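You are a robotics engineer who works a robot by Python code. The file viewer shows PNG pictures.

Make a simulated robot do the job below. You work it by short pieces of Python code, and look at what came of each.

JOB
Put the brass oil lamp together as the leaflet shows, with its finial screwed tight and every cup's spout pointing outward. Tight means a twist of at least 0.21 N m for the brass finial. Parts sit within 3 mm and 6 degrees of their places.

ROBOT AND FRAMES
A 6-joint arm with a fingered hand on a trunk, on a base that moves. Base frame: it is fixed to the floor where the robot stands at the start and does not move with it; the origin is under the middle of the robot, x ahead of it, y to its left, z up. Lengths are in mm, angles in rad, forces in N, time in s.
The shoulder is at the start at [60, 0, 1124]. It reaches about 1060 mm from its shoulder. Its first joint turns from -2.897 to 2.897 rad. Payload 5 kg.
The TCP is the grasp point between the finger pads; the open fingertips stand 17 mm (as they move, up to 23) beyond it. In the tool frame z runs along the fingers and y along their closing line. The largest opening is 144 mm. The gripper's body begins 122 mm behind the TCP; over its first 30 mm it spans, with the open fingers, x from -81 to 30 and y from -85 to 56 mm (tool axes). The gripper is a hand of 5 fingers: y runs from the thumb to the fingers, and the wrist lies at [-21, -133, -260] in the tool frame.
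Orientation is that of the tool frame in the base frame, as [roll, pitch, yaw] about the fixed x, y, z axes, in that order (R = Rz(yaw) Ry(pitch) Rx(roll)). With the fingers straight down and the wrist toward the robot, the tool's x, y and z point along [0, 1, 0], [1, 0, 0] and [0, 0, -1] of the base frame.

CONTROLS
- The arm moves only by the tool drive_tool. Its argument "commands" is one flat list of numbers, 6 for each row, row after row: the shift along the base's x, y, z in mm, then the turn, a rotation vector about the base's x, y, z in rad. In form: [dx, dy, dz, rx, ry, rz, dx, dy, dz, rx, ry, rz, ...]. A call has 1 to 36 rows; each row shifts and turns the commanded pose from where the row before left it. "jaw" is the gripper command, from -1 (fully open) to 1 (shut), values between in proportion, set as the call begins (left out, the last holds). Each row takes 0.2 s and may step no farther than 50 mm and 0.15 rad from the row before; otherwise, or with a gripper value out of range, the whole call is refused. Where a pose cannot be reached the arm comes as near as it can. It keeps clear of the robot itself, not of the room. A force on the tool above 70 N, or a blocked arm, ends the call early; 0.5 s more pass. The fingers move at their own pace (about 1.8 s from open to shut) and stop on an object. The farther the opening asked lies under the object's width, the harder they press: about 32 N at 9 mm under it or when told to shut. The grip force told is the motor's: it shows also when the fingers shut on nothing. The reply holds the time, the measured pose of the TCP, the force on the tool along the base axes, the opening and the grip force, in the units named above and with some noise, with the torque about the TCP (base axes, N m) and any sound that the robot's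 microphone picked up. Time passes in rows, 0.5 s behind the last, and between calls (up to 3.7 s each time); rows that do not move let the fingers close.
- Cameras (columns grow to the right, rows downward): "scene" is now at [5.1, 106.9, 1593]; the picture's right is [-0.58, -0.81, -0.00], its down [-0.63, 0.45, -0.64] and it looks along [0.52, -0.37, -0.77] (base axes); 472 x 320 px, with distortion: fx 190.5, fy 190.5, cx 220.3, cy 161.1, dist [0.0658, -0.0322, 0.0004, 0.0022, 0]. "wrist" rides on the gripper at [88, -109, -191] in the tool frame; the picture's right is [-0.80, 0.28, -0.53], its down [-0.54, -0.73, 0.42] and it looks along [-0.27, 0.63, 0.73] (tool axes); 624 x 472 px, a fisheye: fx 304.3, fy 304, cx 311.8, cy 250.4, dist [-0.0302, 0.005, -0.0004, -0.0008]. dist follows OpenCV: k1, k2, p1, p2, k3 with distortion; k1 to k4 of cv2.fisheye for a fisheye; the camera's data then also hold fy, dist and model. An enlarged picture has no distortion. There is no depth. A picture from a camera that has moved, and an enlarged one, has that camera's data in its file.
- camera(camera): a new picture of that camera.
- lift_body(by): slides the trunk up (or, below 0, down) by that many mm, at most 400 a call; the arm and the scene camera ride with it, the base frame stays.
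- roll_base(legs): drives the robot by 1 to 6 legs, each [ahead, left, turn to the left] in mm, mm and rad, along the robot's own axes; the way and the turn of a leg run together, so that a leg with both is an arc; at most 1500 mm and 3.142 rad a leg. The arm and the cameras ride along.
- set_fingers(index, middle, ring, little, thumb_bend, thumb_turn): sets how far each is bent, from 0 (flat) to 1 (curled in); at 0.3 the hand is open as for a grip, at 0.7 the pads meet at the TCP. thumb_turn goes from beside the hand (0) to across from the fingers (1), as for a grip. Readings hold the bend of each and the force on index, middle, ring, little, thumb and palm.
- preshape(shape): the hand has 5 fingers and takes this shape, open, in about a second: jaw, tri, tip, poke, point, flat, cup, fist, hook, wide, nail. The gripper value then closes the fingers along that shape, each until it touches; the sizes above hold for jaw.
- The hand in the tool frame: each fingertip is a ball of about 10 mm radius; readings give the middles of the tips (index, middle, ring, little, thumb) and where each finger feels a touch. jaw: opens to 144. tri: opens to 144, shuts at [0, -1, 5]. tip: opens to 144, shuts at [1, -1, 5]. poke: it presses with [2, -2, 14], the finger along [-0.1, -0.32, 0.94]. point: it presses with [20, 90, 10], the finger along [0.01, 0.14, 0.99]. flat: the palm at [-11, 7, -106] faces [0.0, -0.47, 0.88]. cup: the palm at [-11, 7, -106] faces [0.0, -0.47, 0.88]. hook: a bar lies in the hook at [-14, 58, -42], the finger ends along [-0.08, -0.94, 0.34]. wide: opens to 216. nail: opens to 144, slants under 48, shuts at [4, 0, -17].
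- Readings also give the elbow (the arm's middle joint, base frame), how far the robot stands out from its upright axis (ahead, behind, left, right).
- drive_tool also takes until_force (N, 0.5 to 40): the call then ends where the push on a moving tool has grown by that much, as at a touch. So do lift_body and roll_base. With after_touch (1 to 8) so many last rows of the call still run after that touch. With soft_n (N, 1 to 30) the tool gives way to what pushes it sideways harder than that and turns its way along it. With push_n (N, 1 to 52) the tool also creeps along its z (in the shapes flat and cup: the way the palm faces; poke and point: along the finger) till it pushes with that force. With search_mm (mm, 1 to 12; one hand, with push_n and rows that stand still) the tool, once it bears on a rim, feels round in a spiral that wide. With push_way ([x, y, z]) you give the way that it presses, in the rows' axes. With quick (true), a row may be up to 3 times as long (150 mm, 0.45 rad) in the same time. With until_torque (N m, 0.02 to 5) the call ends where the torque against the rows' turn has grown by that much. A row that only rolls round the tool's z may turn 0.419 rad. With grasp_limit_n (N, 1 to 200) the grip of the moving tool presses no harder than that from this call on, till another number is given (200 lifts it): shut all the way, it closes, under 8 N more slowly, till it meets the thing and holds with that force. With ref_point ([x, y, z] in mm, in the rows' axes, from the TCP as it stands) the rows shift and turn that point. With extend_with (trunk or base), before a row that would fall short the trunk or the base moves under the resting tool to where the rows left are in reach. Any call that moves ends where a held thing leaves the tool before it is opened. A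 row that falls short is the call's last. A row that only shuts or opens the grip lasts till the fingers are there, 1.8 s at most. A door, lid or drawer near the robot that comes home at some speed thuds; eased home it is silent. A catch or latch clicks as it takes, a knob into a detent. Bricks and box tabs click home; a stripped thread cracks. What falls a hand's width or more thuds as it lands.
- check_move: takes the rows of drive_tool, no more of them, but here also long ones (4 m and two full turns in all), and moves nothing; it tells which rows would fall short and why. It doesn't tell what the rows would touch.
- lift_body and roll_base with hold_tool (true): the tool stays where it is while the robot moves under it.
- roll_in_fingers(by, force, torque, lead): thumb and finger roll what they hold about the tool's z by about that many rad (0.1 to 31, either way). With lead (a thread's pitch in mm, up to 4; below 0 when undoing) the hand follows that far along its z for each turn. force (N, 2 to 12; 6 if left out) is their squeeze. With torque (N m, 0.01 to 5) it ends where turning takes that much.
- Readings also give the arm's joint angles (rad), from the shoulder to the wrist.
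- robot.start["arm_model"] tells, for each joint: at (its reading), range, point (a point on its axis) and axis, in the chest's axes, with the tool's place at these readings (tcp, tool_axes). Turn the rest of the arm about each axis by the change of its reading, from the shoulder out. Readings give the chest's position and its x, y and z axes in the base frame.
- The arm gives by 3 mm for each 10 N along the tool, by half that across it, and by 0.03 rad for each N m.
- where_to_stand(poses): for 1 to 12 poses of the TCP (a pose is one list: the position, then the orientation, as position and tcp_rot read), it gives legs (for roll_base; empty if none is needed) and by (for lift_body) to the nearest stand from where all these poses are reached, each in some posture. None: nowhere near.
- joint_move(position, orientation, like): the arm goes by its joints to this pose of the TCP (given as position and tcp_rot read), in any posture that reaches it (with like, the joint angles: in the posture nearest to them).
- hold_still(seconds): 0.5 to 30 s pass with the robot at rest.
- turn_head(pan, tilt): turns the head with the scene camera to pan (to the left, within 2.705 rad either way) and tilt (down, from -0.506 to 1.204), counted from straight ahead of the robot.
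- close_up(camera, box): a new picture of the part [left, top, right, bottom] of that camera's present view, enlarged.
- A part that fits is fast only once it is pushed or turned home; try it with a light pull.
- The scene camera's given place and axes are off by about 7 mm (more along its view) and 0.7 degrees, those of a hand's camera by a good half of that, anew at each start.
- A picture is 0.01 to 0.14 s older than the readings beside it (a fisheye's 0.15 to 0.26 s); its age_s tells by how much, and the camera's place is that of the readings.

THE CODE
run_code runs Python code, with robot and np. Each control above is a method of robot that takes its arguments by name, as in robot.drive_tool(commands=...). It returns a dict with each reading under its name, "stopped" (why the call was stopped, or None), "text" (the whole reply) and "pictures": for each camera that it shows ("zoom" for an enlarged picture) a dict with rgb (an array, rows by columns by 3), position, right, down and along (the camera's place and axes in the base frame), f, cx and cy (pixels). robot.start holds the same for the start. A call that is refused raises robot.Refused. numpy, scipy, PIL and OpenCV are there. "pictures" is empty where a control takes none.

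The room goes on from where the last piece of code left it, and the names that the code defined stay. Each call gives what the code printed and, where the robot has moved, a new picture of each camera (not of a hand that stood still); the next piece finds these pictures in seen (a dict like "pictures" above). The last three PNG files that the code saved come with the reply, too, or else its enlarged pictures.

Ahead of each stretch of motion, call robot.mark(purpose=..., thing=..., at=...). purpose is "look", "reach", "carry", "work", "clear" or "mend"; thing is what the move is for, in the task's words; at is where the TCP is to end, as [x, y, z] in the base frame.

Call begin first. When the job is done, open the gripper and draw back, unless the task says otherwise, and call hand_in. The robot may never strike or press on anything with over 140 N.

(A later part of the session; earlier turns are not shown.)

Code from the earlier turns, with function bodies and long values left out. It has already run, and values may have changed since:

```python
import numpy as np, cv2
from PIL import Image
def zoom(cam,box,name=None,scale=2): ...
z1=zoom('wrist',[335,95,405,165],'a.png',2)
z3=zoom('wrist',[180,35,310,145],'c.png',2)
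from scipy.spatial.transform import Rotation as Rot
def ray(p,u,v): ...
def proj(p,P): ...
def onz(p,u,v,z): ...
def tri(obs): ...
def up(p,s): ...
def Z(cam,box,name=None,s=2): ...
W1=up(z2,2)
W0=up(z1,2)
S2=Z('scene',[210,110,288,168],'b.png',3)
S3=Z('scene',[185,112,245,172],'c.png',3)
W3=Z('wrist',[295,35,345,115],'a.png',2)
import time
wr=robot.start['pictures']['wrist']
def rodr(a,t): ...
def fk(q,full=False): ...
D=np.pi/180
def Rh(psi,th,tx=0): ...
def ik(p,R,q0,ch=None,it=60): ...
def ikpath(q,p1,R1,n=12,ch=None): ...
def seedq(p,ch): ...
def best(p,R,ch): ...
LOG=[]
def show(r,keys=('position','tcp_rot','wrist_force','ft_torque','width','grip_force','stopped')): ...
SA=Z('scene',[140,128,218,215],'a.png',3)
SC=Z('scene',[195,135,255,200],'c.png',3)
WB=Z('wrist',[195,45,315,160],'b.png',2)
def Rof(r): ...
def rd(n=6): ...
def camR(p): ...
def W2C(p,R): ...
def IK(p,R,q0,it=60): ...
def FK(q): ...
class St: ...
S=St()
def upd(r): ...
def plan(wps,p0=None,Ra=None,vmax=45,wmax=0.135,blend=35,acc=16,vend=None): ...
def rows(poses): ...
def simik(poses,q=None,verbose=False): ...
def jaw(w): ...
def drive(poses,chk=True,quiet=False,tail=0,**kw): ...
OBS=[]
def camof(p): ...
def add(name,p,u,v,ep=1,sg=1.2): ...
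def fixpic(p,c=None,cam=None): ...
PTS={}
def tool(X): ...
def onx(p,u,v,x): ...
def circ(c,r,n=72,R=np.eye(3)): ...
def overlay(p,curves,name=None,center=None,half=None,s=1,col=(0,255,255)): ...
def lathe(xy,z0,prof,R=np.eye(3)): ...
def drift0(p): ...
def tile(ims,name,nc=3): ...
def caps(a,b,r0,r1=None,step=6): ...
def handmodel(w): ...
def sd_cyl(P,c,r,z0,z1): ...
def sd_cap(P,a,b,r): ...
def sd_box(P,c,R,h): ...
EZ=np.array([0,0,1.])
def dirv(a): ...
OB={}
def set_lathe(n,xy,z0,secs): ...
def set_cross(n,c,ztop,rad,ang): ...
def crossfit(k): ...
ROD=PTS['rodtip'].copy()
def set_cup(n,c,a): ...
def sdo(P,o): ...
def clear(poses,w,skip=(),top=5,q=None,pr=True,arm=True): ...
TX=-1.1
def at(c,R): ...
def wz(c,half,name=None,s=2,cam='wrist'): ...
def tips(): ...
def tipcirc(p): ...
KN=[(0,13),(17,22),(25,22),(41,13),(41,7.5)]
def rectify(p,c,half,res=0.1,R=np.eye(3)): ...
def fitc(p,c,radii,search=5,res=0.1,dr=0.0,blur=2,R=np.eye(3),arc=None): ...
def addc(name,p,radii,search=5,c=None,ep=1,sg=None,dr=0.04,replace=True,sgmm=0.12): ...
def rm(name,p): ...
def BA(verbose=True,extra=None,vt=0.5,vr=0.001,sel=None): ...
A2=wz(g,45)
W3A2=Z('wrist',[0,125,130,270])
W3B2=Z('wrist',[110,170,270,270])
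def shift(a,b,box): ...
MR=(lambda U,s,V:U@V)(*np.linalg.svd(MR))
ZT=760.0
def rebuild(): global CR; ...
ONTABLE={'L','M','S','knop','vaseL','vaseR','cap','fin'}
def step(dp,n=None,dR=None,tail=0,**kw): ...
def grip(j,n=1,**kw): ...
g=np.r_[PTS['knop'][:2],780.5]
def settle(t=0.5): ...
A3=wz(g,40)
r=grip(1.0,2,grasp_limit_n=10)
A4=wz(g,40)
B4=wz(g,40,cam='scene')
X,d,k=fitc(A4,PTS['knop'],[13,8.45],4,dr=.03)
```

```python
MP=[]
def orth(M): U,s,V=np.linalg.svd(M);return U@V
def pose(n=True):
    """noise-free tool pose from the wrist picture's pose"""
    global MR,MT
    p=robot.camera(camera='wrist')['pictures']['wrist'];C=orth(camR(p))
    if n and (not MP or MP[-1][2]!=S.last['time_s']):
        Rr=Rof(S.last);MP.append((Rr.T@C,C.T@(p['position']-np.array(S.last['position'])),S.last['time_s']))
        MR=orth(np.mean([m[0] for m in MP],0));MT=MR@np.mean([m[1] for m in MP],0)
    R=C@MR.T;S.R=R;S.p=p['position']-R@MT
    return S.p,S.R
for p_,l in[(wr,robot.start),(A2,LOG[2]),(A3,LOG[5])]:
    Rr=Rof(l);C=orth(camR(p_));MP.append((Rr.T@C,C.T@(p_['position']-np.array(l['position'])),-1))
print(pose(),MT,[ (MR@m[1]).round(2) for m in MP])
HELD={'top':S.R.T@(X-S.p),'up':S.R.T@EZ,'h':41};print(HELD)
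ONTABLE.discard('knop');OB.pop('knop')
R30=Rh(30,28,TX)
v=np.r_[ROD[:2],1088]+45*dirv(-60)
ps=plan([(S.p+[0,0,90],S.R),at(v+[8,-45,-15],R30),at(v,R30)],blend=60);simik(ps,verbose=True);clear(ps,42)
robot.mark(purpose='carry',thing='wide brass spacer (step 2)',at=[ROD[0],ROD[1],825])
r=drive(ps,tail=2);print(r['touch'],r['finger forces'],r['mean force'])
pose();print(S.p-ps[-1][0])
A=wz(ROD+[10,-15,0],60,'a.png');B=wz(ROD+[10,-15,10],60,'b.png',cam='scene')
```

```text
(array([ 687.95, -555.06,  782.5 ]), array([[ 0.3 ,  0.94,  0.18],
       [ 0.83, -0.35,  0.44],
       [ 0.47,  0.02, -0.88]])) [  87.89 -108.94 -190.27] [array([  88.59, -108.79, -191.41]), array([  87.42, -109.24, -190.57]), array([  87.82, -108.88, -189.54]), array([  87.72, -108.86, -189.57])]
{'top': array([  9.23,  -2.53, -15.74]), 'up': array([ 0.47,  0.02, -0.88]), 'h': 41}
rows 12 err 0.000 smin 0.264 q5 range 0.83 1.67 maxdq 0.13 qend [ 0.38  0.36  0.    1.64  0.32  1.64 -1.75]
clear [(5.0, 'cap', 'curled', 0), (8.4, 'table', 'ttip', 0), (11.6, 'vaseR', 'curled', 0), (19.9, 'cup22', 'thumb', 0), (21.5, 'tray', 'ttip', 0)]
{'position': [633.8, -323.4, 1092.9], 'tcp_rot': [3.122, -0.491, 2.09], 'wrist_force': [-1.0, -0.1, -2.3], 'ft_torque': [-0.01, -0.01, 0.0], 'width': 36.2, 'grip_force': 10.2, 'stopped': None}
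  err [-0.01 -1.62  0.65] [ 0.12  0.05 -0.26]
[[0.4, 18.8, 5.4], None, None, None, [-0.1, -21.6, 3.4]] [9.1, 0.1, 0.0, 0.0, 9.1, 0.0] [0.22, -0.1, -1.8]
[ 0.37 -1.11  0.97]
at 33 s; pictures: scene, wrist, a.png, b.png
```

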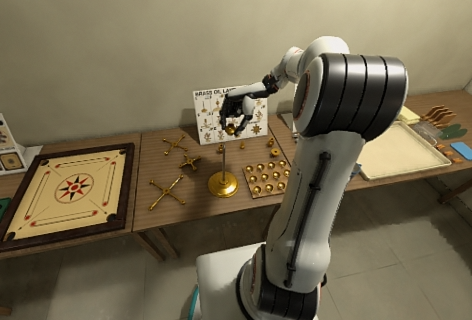

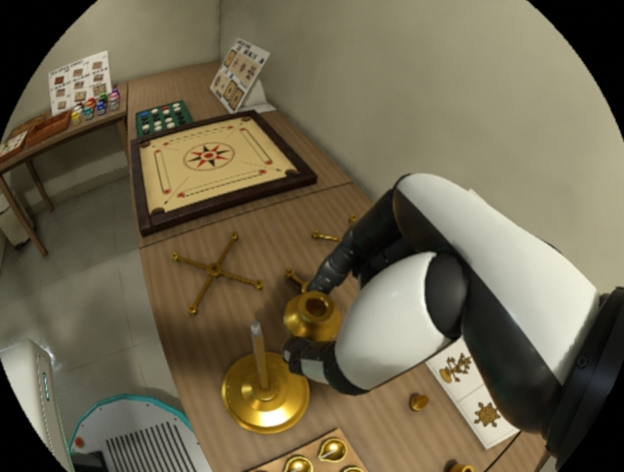

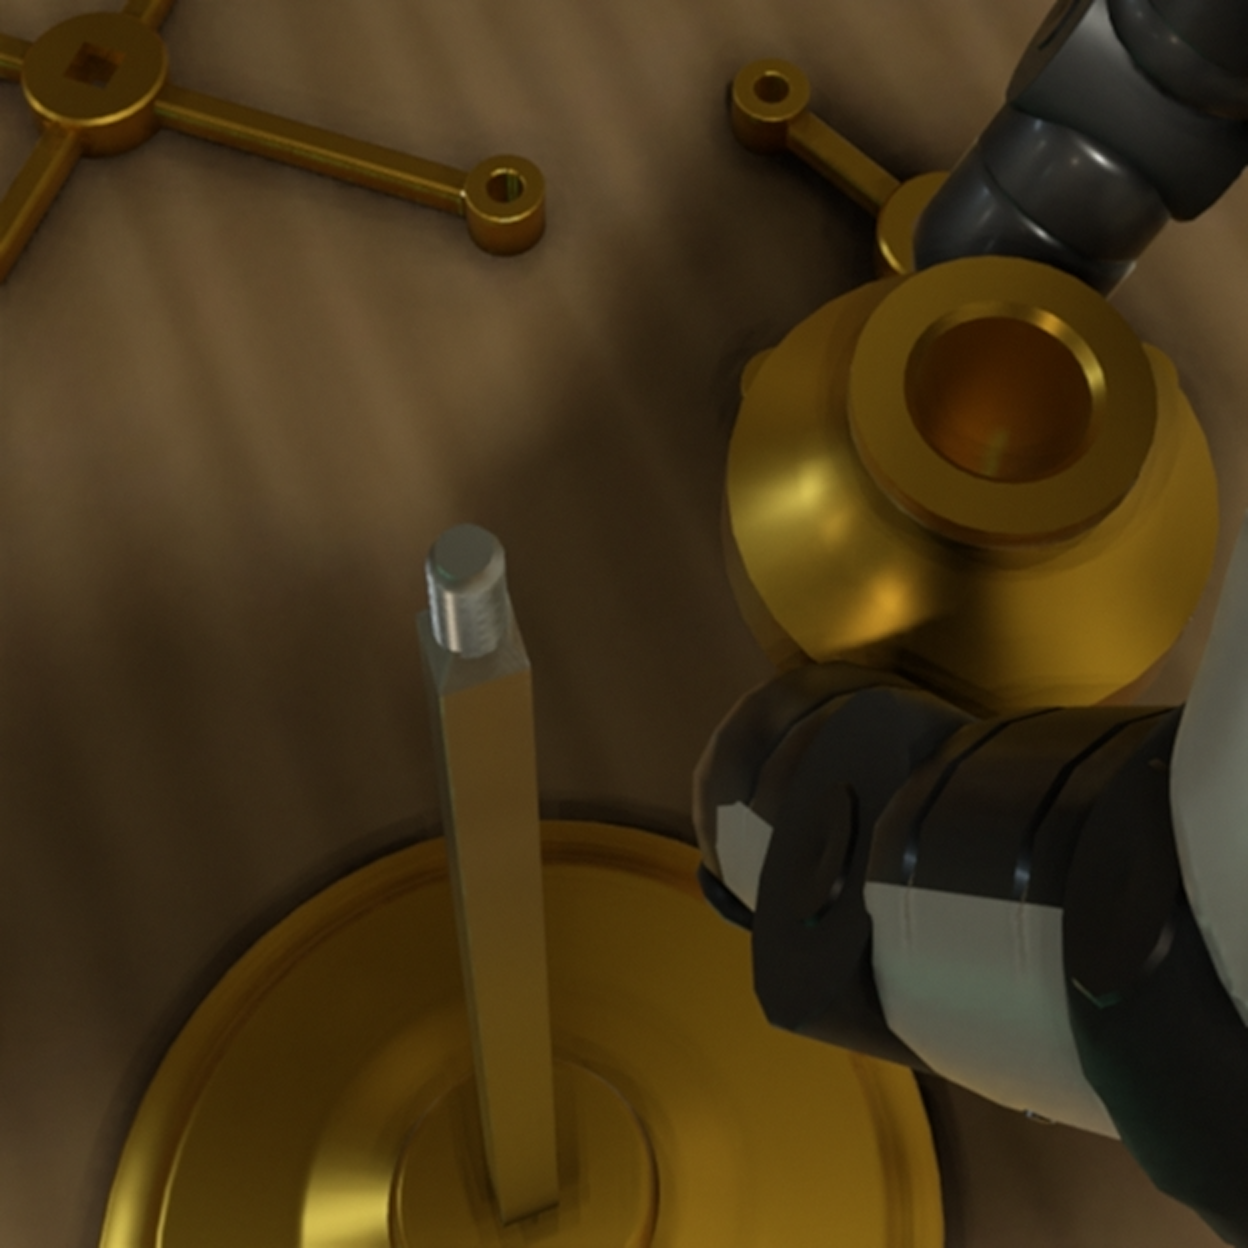

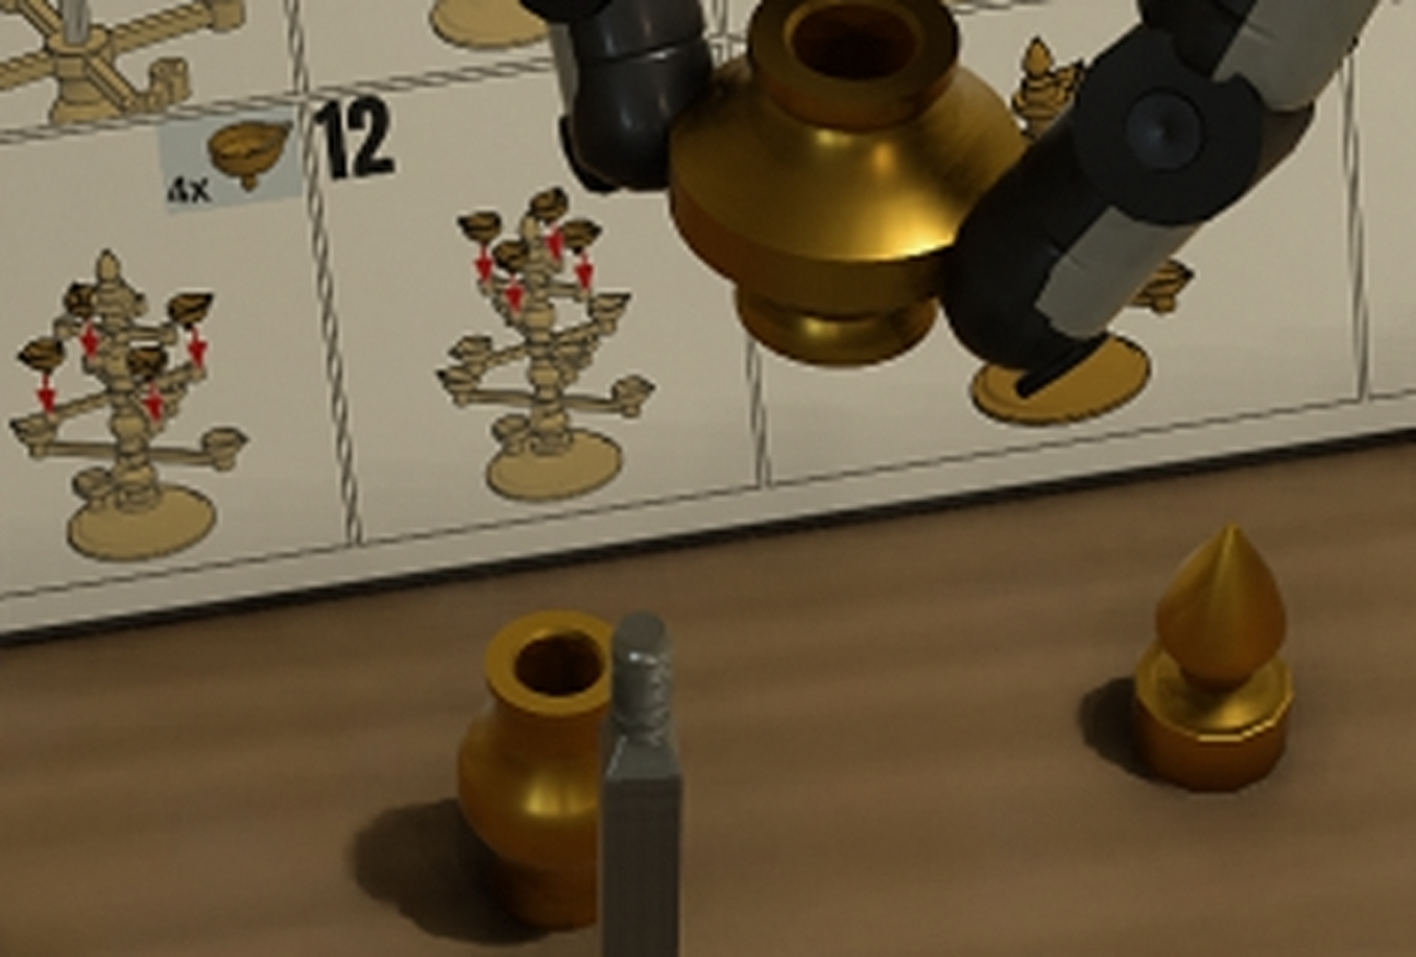

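```python
DBG=[]
add('rodtip',A,467,555,1,1.5);add('rodtip',B,641,635,1,2);add('vaseL',B,556,662,1,2);add('fin',B,1232,523,1,2)
W4L=Z('wrist',[165,225,270,320]);W4F=Z('wrist',[380,380,480,470],'c.png');W4R=wz(ROD-[0,0,12],16,'b.png')
for n in['L1','L2','L3','L4']: print(n,addc(n,W4L,[9.4,3.9],3.5),addc(n,SA,[9.4,3.9],2.5,sg=1.5))
print(addc('S1',A,[9.4,3.9],3.5))
tile(DBG,'a.png',5)
sd=BA(vt=.2,vr=.0004)
for n in ['rodtip','L1','vaseL','fin','knop']: print(n,PTS[n],sd[n])
```

```text
L1 (array([633.28,  82.5 , 776.27]), np.float64(1.03)) (array([636.6 ,  81.59, 776.27]), np.float64(1.04))
L2 (array([777.1 ,  44.55, 776.25]), np.float64(1.02)) (array([779.6 ,  44.01, 776.25]), np.float64(1.02))
L3 (array([739.57, -99.58, 776.24]), np.float64(1.0275)) (array([742.07, -99.67, 776.24]), np.float64(0.9825))
L4 (array([596.2 , -61.44, 776.23]), np.float64(0.96)) (array([598.95, -62.11, 776.23]), np.float64(1.0325))
(array([ 806.9 , -118.46,  776.21]), np.float64(1.0325))
scene [ 6.36 -1.74  2.31] [-0.44 -0.39  0.09] sd [1.34 1.96 1.41] [0.07 0.1  0.06]
wrist [ 0.96 -2.19 -1.47] [-0.37 -0.22 -0.17] sd [0.94 1.55 1.75] [0.06 0.06 0.06]
drift [-0.75  1.14] -0.14251130459234357 rms 0.6319683325788841 cost 54.12610099300277
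 outlier tray1 s 0 612 880 [-0.54 -3.4 ]
  view [   5.1  106.9 1593. ] 26 world dt [ 0.08 -0.01  0.09] dr [-0.02 -0.02  0.01]
  view [-176.1 -361.1 1267.6] 26 world dt [-0.08  0.01 -0.21] dr [-0.    0.03 -0.  ]
  view [ 138.6  -39.5 1593.1] 28 world dt [-0.07  0.01 -0.07] dr [ 0.01  0.01 -0.01]
  view [-177.6 -474.  1266.8] 25 world dt [-0.   -0.01  0.12] dr [-0.   -0.03  0.01]
  view [ 574.3 -528.8  998.1] 11 world dt [-0.03 -0.    0.15] dr [ 0.02 -0.01  0.  ]
  view [ 142.2  -40.1 1593. ] 1 world dt [ 0.    0.01 -0.  ] dr [ 0. -0.  0.]
  view [ 542.2 -388.7 1300.6] 6 world dt [ 0.12  0.03 -0.05] dr [-0.02 -0.01 -0.01]
  view [ 142.3  -39.  1592.9] 3 world dt [-0.02 -0.03 -0.02] dr [ 0.    0.01 -0.01]
rodtip [ 607.58 -285.01 1051.63] [0.67 0.8  2.13]
L1 [634.86  78.24 776.84] [0.81 1.08 2.32]
vaseL [ 808.9  -371.64  818.06] [0.86 0.98 2.29]
fin [ 788.11 -498.21  815.27] [1.05 0.95 2.37]
knop [ 685.4  -556.99  801.23] [0.83 0.85 2.37]
at 33 s; pictures: c.png, b.png, a.png
```

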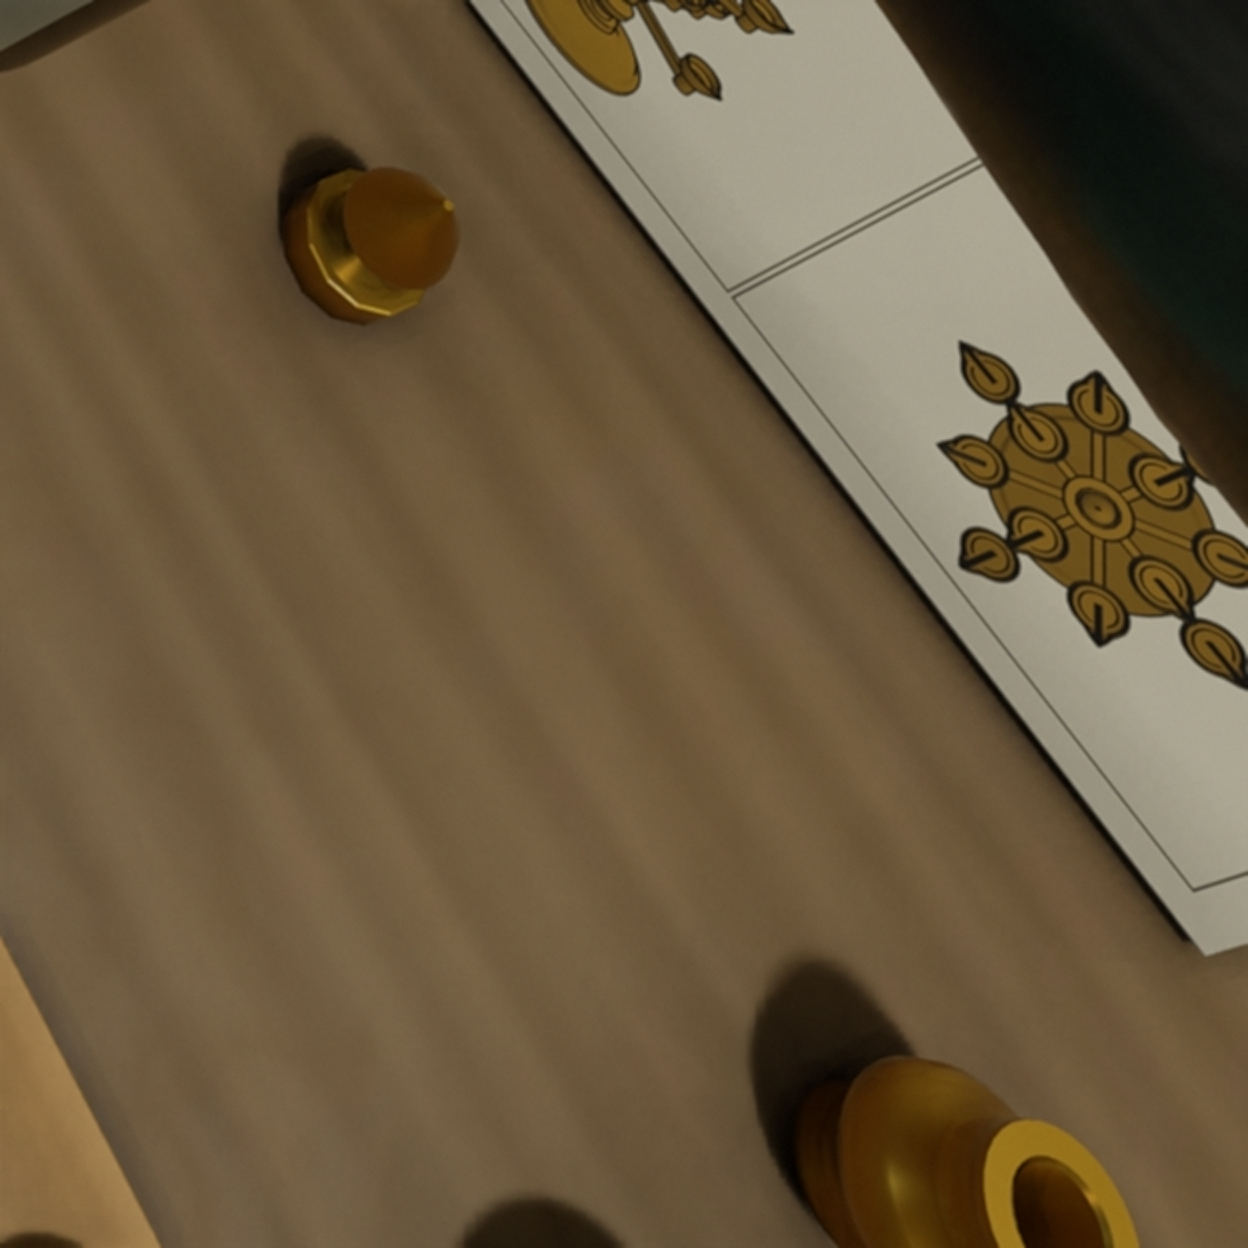

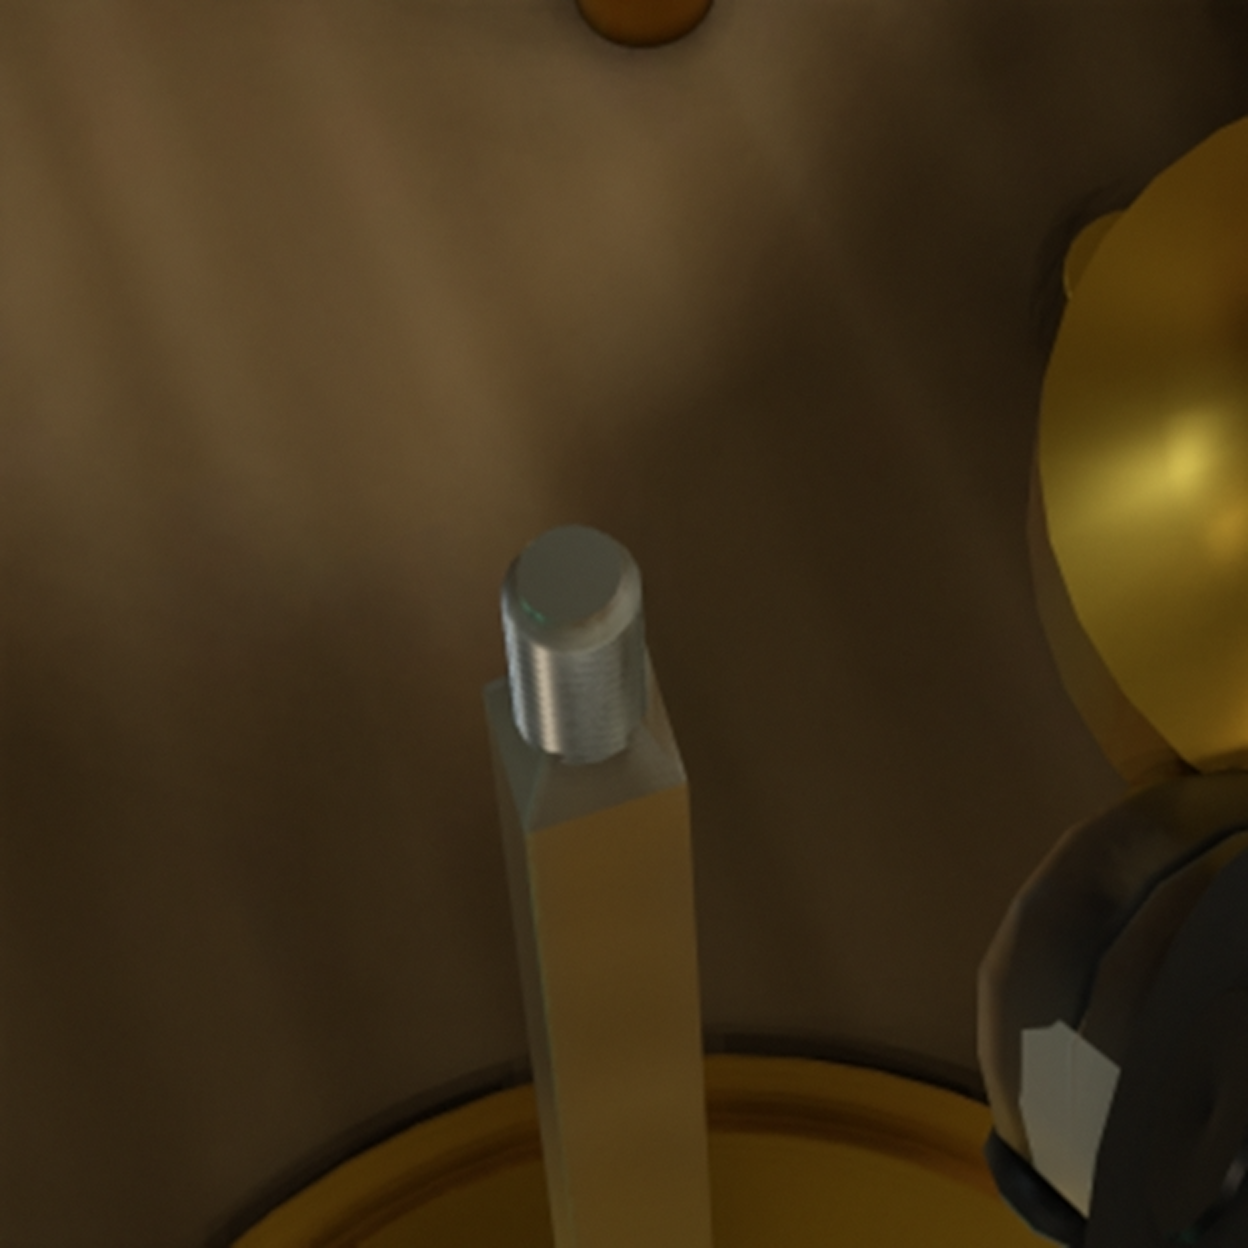

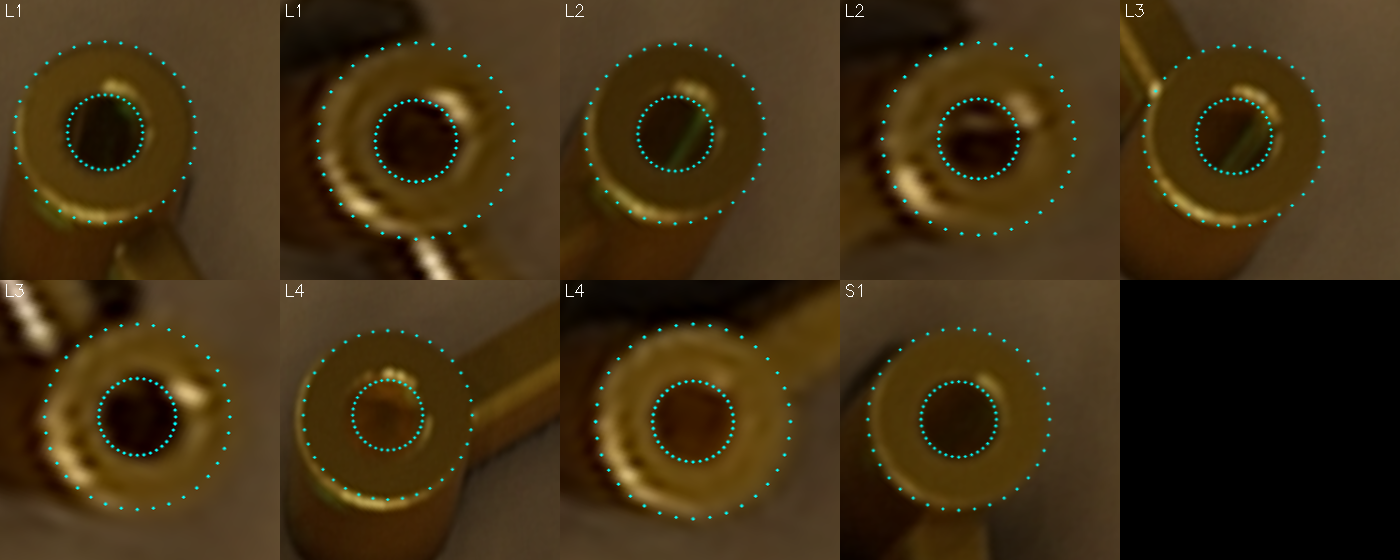

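```python
SL1=Z('scene',[192,100,270,150]);SL2=Z('scene',[188,80,240,125])
add('fin',W4F,448,205,1,1.5)
# leaflet plane from three corners
def triF(obs): return tri([(drift0(p) if ep==0 else fixpic(p),u,v) for p,u,v,ep in obs])
Lbl,e1=triF([(SC,345,143,1),(W3A2,745,1010,1)]);Ltl,e2=triF([(W3,1170,29,0),(W3A2,693,365,1)])
Lbr,e3=triF([(W4F,1206,954,1),(WB,1127,716,1)]);print(Lbl,Ltl,Lbr,e1,e2,e3)
ex=(Lbr-Lbl);Lw=np.linalg.norm(ex);ex/=Lw;ey=Ltl-Lbl;ey-=ex*(ey@ex);Lh=np.linalg.norm(ey);ey/=Lh;LR=np.c_[ex,ey,np.cross(ex,ey)];print(Lw,Lh,ex,ey)
Lc0=Lbl+ex*Lw/2+ey*Lh/2
LV=[(W0,0),(W1,0),(W3,0),(S3,0),(S2,0),(WB,1),(SA,1),(SC,1),(W3A2,1),(W3B2,1),(W4F,1),(SL1,1),(SL2,1)]
ims=[rectify(drift0(p) if ep==0 else p,Lc0,215,1.0,LR)[55:375] for p,ep in LV];tile(ims,'a.png',4)
```

```text
[ 912.4  -282.75  768.1 ] [1056.8  -322.75 1025.76] [ 809.24 -688.81  762.62] [0.13, 0.13] [1.18, 1.18] [0.53, 0.53]
418.9860862787107 298.05836851029215 [-0.25 -0.97 -0.01] [ 0.48 -0.13  0.86]
at 33 s; pictures: a.png
```

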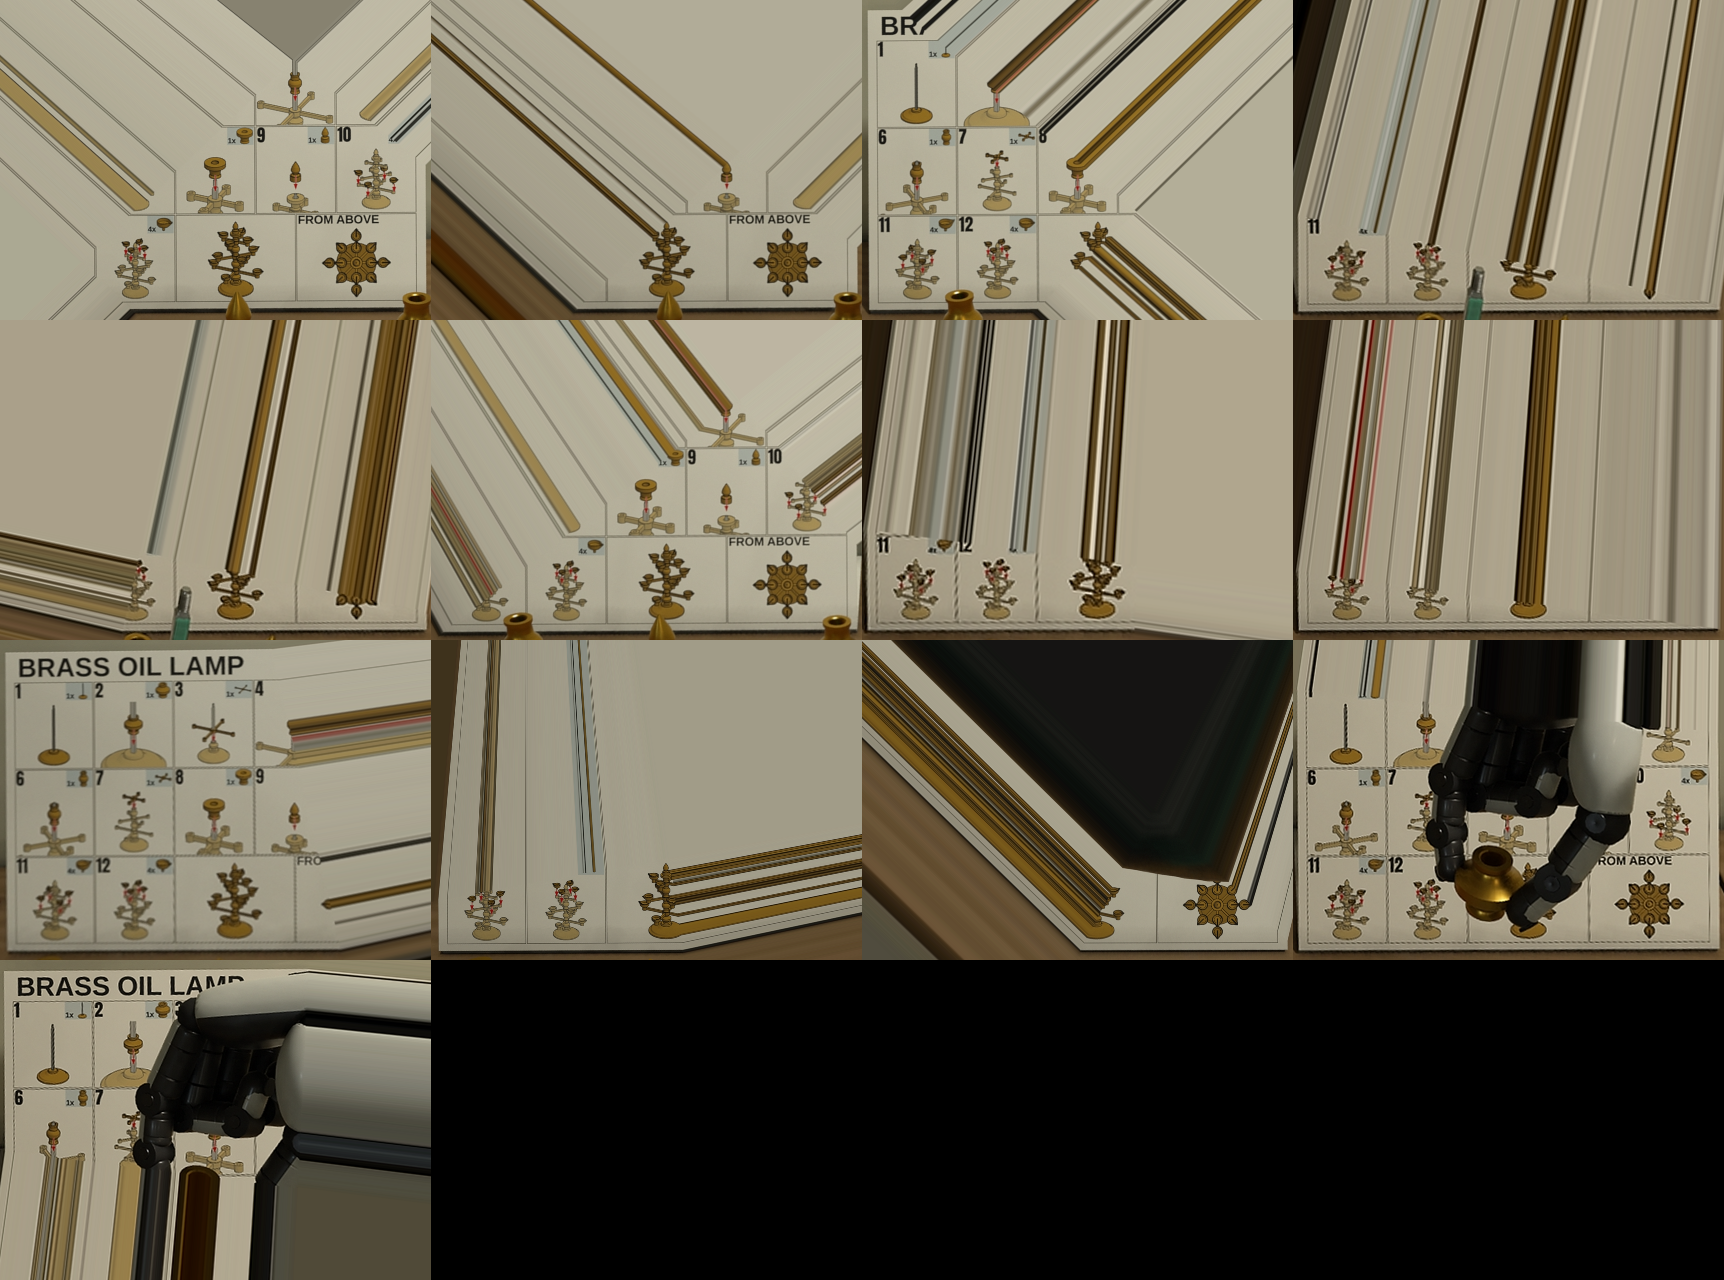

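```python
FEAT={'f1':(54,112,18),'f2':(134,84,16),'f6':(54,180,20),'f7':(134,175,20),'f8':(214,168,16),'f9':(295,174,14),'f10':(375,180,20),'f11':(54,274,18),'f12':(134,274,18),'fF':(236,262,22),'fA':(356,272,20),'fFr':(318,220,14),'fBr':(36,27,16),'f3':(214,92,20),'fFo':(230,286,12),'fAb':(356,288,11)}
TPL={}
def fpos(n): x,y,h=FEAT[n];return Lc0+ex*(x-215)+ey*(215-(y+55)),h
def inside(f,c,h):
    uv=proj(f,[c+ex*a*h+ey*b*h for a in(-1,1) for b in(-1,1)]);H,W=f['rgb'].shape[:2]
    return (uv>2).all() and (uv[:,0]<W-2).all() and (uv[:,1]<H-2).all() and (c-f['position'])@f['along']>0
def gray(im): return cv2.GaussianBlur(cv2.cvtColor(im,cv2.COLOR_RGB2GRAY).astype(np.float32),(0,0),2.5)
def leafmatch(p,ep=1,sr=5):
    f=drift0(p) if ep==0 else fixpic(p);out=[]
    for n in FEAT:
        c,h=fpos(n)
        if not inside(f,c,h+1): continue
        if n not in TPL:
            TPL[n]=gray(rectify(f,c,h,0.2,LR));X=c;sc_=1
        else:
            m=cv2.matchTemplate(gray(rectify(f,c,h+sr,0.2,LR)),TPL[n],cv2.TM_CCOEFF_NORMED);_,sc_,_,(i,j)=cv2.minMaxLoc(m)
            if sc_<0.88 or min(i,j)<1 or max(i,j)>m.shape[0]-2: continue
            di=.5*(m[j,i-1]-m[j,i+1])/(m[j,i-1]-2*m[j,i]+m[j,i+1]);dj=.5*(m[j-1,i]-m[j+1,i])/(m[j-1,i]-2*m[j,i]+m[j+1,i])
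            o=(m.shape[0]-1)/2;X=c+ex*(i+di-o)*.2-ey*(j+dj-o)*.2
        u,v=proj(f,X)[0];PTS.setdefault(n,c.copy())
        if not any(o[0]==n and np.linalg.norm(o[1]['position']-p['position'])<.05 for o in OBS): add(n,p,u,v,ep,0.6);out.append(n)
    return out
for p,ep in[(W3B2,1),(W0,0),(W3,0),(W3A2,1),(WB,1),(W1,0),(S3,0),(S2,0),(SA,1),(SC,1),(W4F,1),(SL1,1),(SL2,1),(B,1),(up(z1 if False else z3,2),0)][:-1]: print(leafmatch(p,ep))
OBS[:]=[o for o in OBS if o[0] not in('tray1',) or o[5]==1]
t=time.time();sd=BA(vt=.1,vr=.0002);print(time.time()-t)
for n in ['rodtip','L1','vaseL','fin','knop']: print(n,PTS[n],sd[n])
```

```text
['f11', 'f12', 'fFo']
['f8', 'f9', 'f10', 'f12', 'fF', 'fA', 'fFr', 'fFo', 'fAb']
['f1', 'f6', 'f7', 'f11']
['f1', 'f2', 'f6', 'f7', 'f8', 'fF', 'fBr', 'f3']
['f9', 'f12', 'fF', 'fA', 'fFr', 'fFo', 'fAb']
[]
['f11', 'f12', 'fFo']
[]
['f11', 'f12', 'fFo']
[]
['fAb']
['f1', 'f2', 'f6', 'f10', 'f11', 'f12', 'fA', 'fAb']
['fBr']
[]
scene [ 6.38 -1.13  0.16] [-0.36 -0.42  0.14] sd [0.99 1.54 0.99] [0.05 0.07 0.05]
wrist [ 0.42 -3.6  -3.45] [-0.38 -0.19 -0.14] sd [0.69 1.09 1.19] [0.04 0.03 0.05]
drift [-0.67  2.06] -0.22381489589410491 rms 0.6223784658794255 cost 78.17395860985786
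 outlier rodtip w 0 760 158 [0.75 2.51]
  view [   5.1  106.9 1593. ] 28 world dt [ 0.03 -0.    0.05] dr [-0.01 -0.02  0.  ]
  view [-176.1 -361.1 1267.6] 38 world dt [-0.03  0.   -0.16] dr [0.   0.03 0.  ]
  view [ 138.6  -39.5 1593.1] 31 world dt [-0.04  0.01 -0.04] dr [0.01 0.01 0.  ]
  view [-177.6 -474.  1266.8] 32 world dt [ 0.02 -0.02  0.1 ] dr [-0.01 -0.03  0.  ]
  view [ 574.3 -528.8  998.1] 21 world dt [-0.04  0.01 -0.  ] dr [ 0.01  0.   -0.  ]
  view [ 142.2  -40.1 1593. ] 1 world dt [ 0.03 -0.    0.02] dr [-0.   -0.01  0.  ]
  view [ 542.2 -388.7 1300.6] 8 world dt [0.05 0.01 0.07] dr [-0.01 -0.01 -0.01]
  view [ 142.3  -39.  1592.9] 12 world dt [-0.02 -0.02 -0.03] dr [ 0.    0.01 -0.  ]
0.6745045185089111
rodtip [ 607.   -284.27 1053.58] [0.46 0.56 1.54]
L1 [634.48  79.18 778.81] [0.56 0.82 1.71]
vaseL [ 809.03 -370.89  819.97] [0.57 0.7  1.63]
fin [ 787.57 -497.2   817.62] [0.65 0.67 1.64]
knop [ 685.19 -556.29  803.3 ] [0.55 0.59 1.63]
at 33 s; pictures: none, as the robot has not moved
```

```python
from scipy.optimize import minimize
def axR(u):
    u=np.array(u)/np.linalg.norm(u);v=np.cross(EZ,u);s=np.linalg.norm(v)
    return np.eye(3) if s<1e-9 else rodr(v/s,np.arctan2(s,u[2]))
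def gradimg(p,sig):
    f=cv2.GaussianBlur(np.log(p['rgb'].astype(np.float32)+12),(0,0),sig)
    return cv2.Sobel(f,cv2.CV_32F,1,0),cv2.Sobel(f,cv2.CV_32F,0,1)
def fitpose(pics,curvefn,x0,steps,sigs=(1.0,0.45,0.18),prior=None):
    """curvefn(x,pic)->list of 3D polylines that should lie on edges; sigs in mm"""
    fs=[fixpic(p) for p in pics];x=np.array(x0,float);steps=np.array(steps,float)
    for k,sg in enumerate(sigs):
        c=curvefn(x,fs[0])[0].mean(0)
        G=[gradimg(f,max(1.2,sg*f['f']/((c-f['position'])@f['along']))) for f in fs]
        def cost(y):
            xx=x+y*steps;s=0
            for f,(gx,gy) in zip(fs,G):
                k_=sg*f['f']/((c-f['position'])@f['along']);k_=max(1.2,k_)
                for cv in curvefn(xx,f):
                    if len(cv)<3: continue
                    uv=proj(f,cv);t=np.gradient(uv,axis=0);t/=np.linalg.norm(t,axis=1)[:,None]+1e-9
                    mx=uv[:,:1].astype(np.float32);my=uv[:,1:].astype(np.float32)
                    a=cv2.remap(gx,mx,my,cv2.INTER_LINEAR)[:,0];b=cv2.remap(gy,mx,my,cv2.INTER_LINEAR)[:,0]
                    s+=np.sqrt(k_*np.linalg.norm(a*t[:,1:]-b*t[:,:1],axis=1)+1e-4).sum()
            return -s+(prior(xx) if prior else 0)
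        n=len(x);so=minimize(cost,np.zeros(n),method='Nelder-Mead',options=dict(initial_simplex=np.vstack([np.zeros(n),np.eye(n)*0.5**k]),xatol=.01,fatol=.01,maxfev=900))
        x=x+so.x*steps
    return x,-so.fun
def arc(c,r,R,f,half,n=40,a0=0):
    d=R.T@(f['position']-c);a=np.arctan2(d[1],d[0])+a0*D;t=a+np.linspace(-half,half,n)*D
    return c+np.c_[r*np.cos(t),r*np.sin(t),0*t]@R.T
def lathecurves(spec):
    def fn(x,f):
        R=Rot.from_rotvec([x[3]*D,x[4]*D,0]).as_matrix();top=x[:3]
        return [arc(top-R[:,2]*d,r,R,f,half,max(8,int(r*half/45)),a0) for d,r,half,a0,cams in spec if camof(f) in cams]
    return fn
KSPEC=[(0,13,180,0,'ws'),(0,8.45,180,0,'w'),(16.3,22,110,0,'ws'),(24.7,22,80,0,'s'),(41,13,75,0,'s')]
c=S.p+S.R@HELD['top'];A=wz(c-[0,0,20],36);B=wz(c-[0,0,20],40,cam='scene')
X,e=tri([(fixpic(A),*proj(fixpic(A),fitc(A,c,[13,8.45],7)[0])[0]),(fixpic(B),*proj(fixpic(B),fitc(B,c,[13,8],7)[0])[0])]);print(c,X,e)
fn=lathecurves(KSPEC)
for t0 in([0,0],[6,4]):
    x,s_=fitpose([A,B],fn,np.r_[X,t0],[1,1,1,4,4]);print(x,s_)
tile([overlay(p,fn(x,fixpic(p)),center=c-[0,0,20],half=36,s=700) for p in(A,B)],'a.png',2)
Rk=Rot.from_rotvec([x[3]*D,x[4]*D,0]).as_matrix();print('centre in tool',S.R.T@(x[:3]-Rk[:,2]*20.5-S.p),'up',Rk[:,2],S.R.T@Rk[:,2])
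ROD[:]=PTS['rodtip'];f=fixpic(W4R)
for dz in(24,26,28):
    C=np.array([onz(f,u,v,ROD[2]-dz) for u,v in[(485,688),(527,831),(687,785)]]);print(dz,(C[0]+C[2])/2,np.linalg.norm(C[1]-C[0]),np.linalg.norm(C[2]-C[1]),np.angle(complex(*(C[1]-C[0])[:2]))/D,np.angle(complex(*(C[2]-C[1])[:2]))/D)
print(onz(f,570,575,ROD[2]))
```

```text
[ 631.35 -323.67 1111.41] [ 634.32 -326.2  1112.74] [0.21, 0.21]
[ 634.11 -326.37 1112.83    2.07    1.34] 408.029337973009
[ 634.1  -326.37 1112.83    2.07    1.32] 408.0470423827992
centre in tool [-2.27 -1.83 -0.26] up [ 0.02 -0.04  1.  ] [ 0.43  0.02 -0.9 ]
24 [ 607.25 -283.47 1029.58] 9.741485821960751 9.84126193051948 -111.68290060117987 -24.406083432493197
26 [ 607.72 -282.71 1027.58] 9.81207948645352 9.912578642939343 -111.68290060117994 -24.406083432493062
28 [ 608.18 -281.95 1025.58] 9.882673150946143 9.983895355359357 -111.68290060117965 -24.406083432493258
[ 606.87 -284.24 1053.58]
at 33 s; pictures: a.png
```

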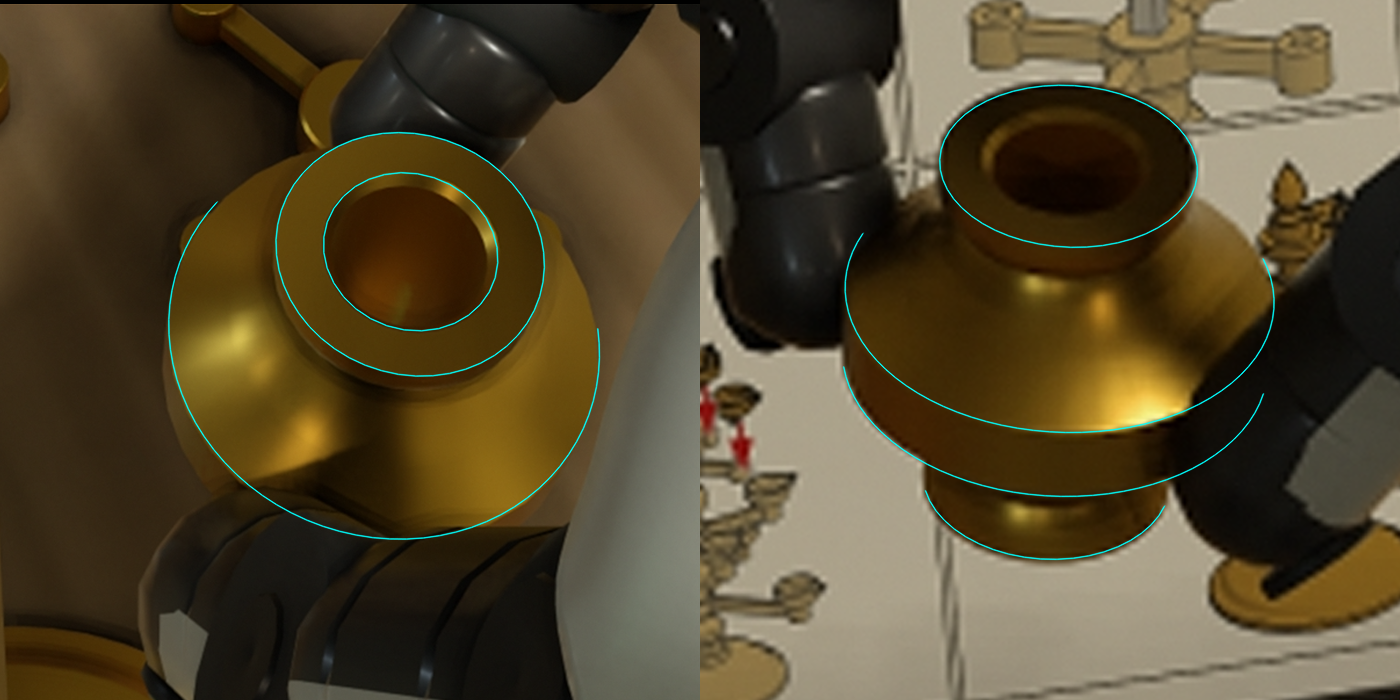

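```python
HELD={'c':S.R.T@(x[:3]-Rk[:,2]*20.5-S.p),'h':41}
def heldat(c,R=None):
    R=S.R if R is None else R
    return (np.array(c,float)-R@HELD['c'],R)
def heldc(): return S.p+S.R@HELD['c']
ps=plan([heldat(ROD+[0,0,20.5+12]),heldat(ROD+[0,0,20.5-12])],vmax=20,acc=8,vend=5,blend=9)
clear(ps,42,top=3)
r=drive(ps,tail=2);pose();print(heldc()-ROD,r['mean force'])
B=wz(ROD,40,cam='scene');A=wz(ROD+[0,0,10],36)
tile([overlay(p,[[ROD]],center=ROD,half=36,s=700) for p in(A,B)],'a.png',2)
```

```text
clear [(14.0, 'rod', 'itip', 7), (246.2, 'foot', 'ttip', 7), (277.4, 'cup10', 'ttip', 7)]
{'position': [607.4, -279.5, 1064.4], 'tcp_rot': [3.122, -0.491, 2.09], 'wrist_force': [-0.7, -0.4, -1.6], 'ft_torque': [-0.03, -0.02, 0.03], 'width': 36.2, 'grip_force': 10.0, 'stopped': None}
  err [-0.15  2.03  1.45] [-0.06 -0.03 -0.04]
[0.07 1.64 9.37] [-0.09, -0.29, -2.18]
at 35 s; pictures: scene, wrist, a.png
```

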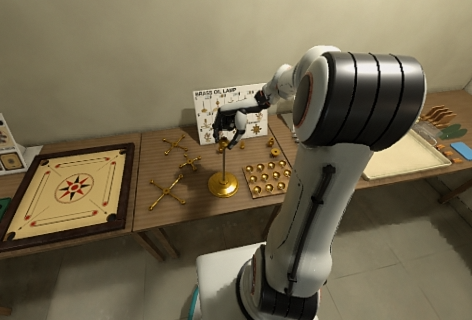

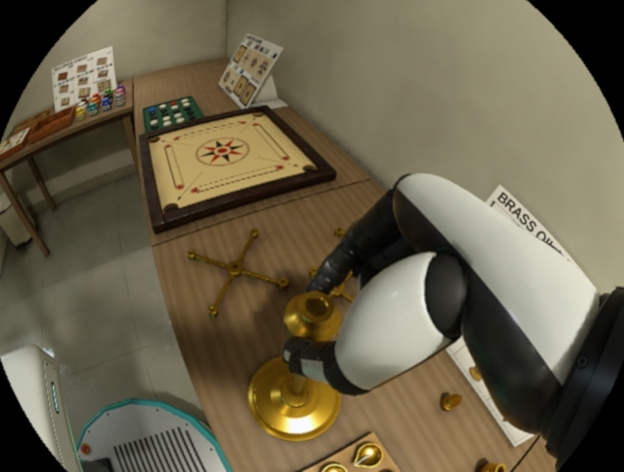

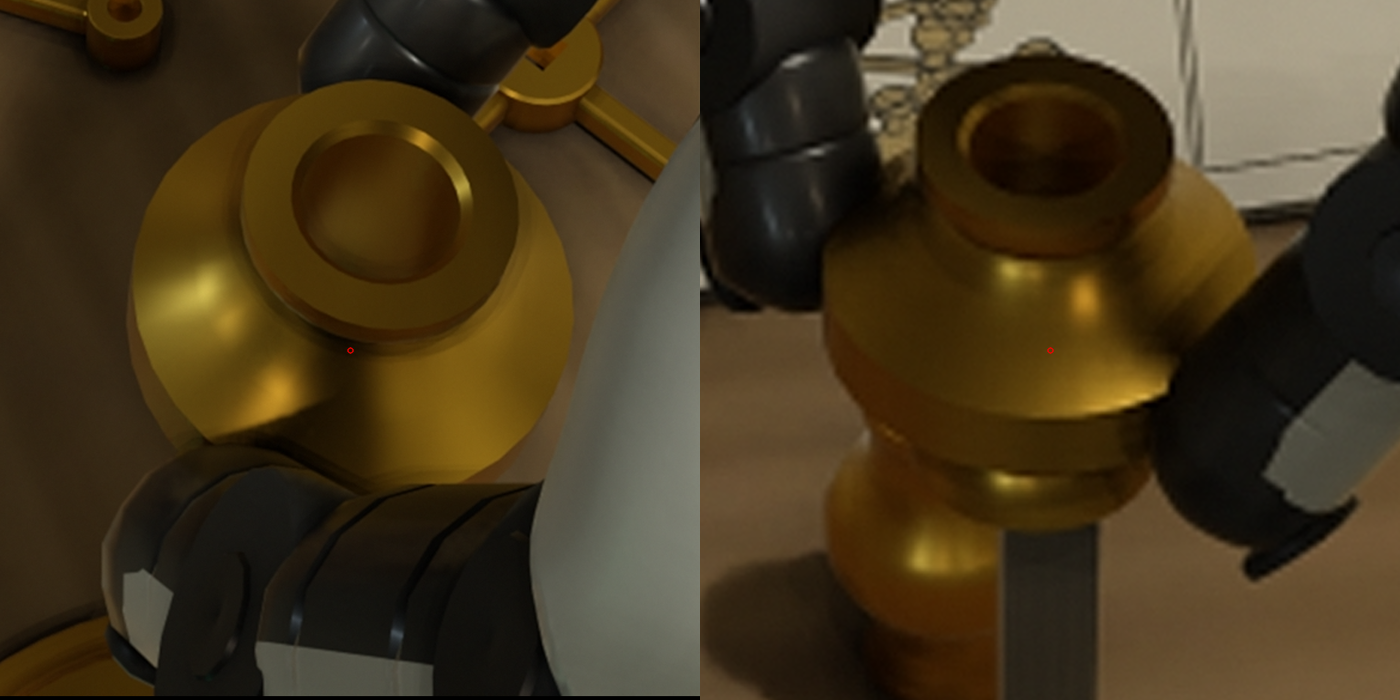

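```python
S.sum=np.zeros(3);S.offs=[S.p-np.array([0.6,1.0,0.9])]*5;S.Rc=S.R.copy();S.roffs=[]
def cmdp(): return S.sum+np.mean(S.offs[-8:],0)
def go(wps,tail=2,w=None,skip=(),quiet=False,vmax=45,acc=16,vend=None,blend=35,wmax=0.135,minclear=2,frommeas=False,**kw):
    p0=S.p if frommeas else cmdp()
    ps=plan(wps,p0=p0,Ra=S.R if frommeas else S.Rc,vmax=vmax,acc=acc,vend=vend,blend=blend,wmax=wmax)
    Q,e,s=simik(ps);assert e<0.01,('unreachable',e)
    if w is not None:
        c=clear(ps,w,skip,top=3);assert c[0][0]>minclear,'too close'
    rw=np.vstack([rows(ps),np.zeros((tail,6))])
    for i in range(0,len(rw),36):
        r=robot.drive_tool(commands=rw[i:i+36].ravel().tolist(),**kw);upd(r)
        if r['stopped']: break
    pose()
    if r['stopped'] or any(k in kw for k in('soft_n','push_n')):
        S.sum=np.zeros(3);S.offs=[S.p.copy()];S.Rc=S.R.copy()
    else:
        S.sum=S.sum+rw[:,:3].sum(0);S.offs.append(S.p-S.sum)
        Rc=Rot.from_matrix(ps[-1][1]@ps[0][1].T).as_matrix()@S.Rc
        S.Rc=Rot.from_rotvec(Rot.from_matrix(S.R@Rc.T).as_rotvec()*0.3).as_matrix()@Rc
    if not quiet:
        print('t',r['time_s'],'rows',len(rw),'smin %.2f'%s,'err',S.p-ps[-1][0],Rot.from_matrix(S.R@ps[-1][1].T).as_rotvec()/D,'F',r.get('mean force',r['wrist_force']),'T',r['ft_torque'],'w',r['width'],'ff',r['finger forces'][0],r['finger forces'][4],'stop:',r['stopped'],[l for l in r['text'].split('\n') if 'sound' in l or 'heard' in l])
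    return r
r=go([heldat(ROD+[0,0,20.5-60])],vmax=5,acc=5,until_force=5);print(heldc()-ROD);print(r['text'])
```

```text
t 37.5 rows 13 smin 0.43 err [1.24 0.14 0.84] [ 0.01 -0.07 -0.01] F [0.26, 0.13, -2.59] T [-0.02, 0.04, 0.05] w 36.2 ff 9.0 9.1 stop: None []
[  1.24   0.14 -38.66]
time_s: 37.5
position: [606.9, -280.7, 1014.1]
tcp_rot: [3.122, -0.491, 2.09]
wrist_force: [0.3, 0.5, -1.2]
mean force: [0.26, 0.13, -2.59]
ft_torque: [-0.02, 0.04, 0.05]
width: 36.2
grip_force: 10.6
shape: tip
bend: [0.6, 1.0, 1.0, 1.0, 0.59, 1.0]
finger forces: [9.0, 0.0, 0.1, 0.0, 9.1, 0.0]
fingertips: [[-0.1, 26.0, 5.3], [-12.2, -2.8, -83.4], [-35.1, -5.4, -93.5], [-53.1, -6.9, -99.6], [-0.3, -30.3, 4.6]]
touch: [[-0.8, 18.9, 4.9], -, -, -, [-0.1, -22.7, 4.4]]
joint angles: [0.354, 0.325, 0.0, 1.885, 0.466, 1.426, -1.812]
elbow: [268.7, -271.8, 1445.7]
joints allow a turn about the tool's z of: [3.316, -1.047]
trunk travel left (down, up): [-533.0, 57.0]
robot x, y, heading: [84.1, -165.4, -0.252]
stands out: [650.0, 319.0, 319.0, 319.0]
chest position: [86.5, -168.1, 1122.5]
chest axes: [[0.9675, -0.2529, -0.0011], [0.2529, 0.9675, -0.0001], [0.0011, -0.0002, 1.0]]
head pan, tilt: [-0.201, 0.881]
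at 38 s; pictures: scene, wrist
```

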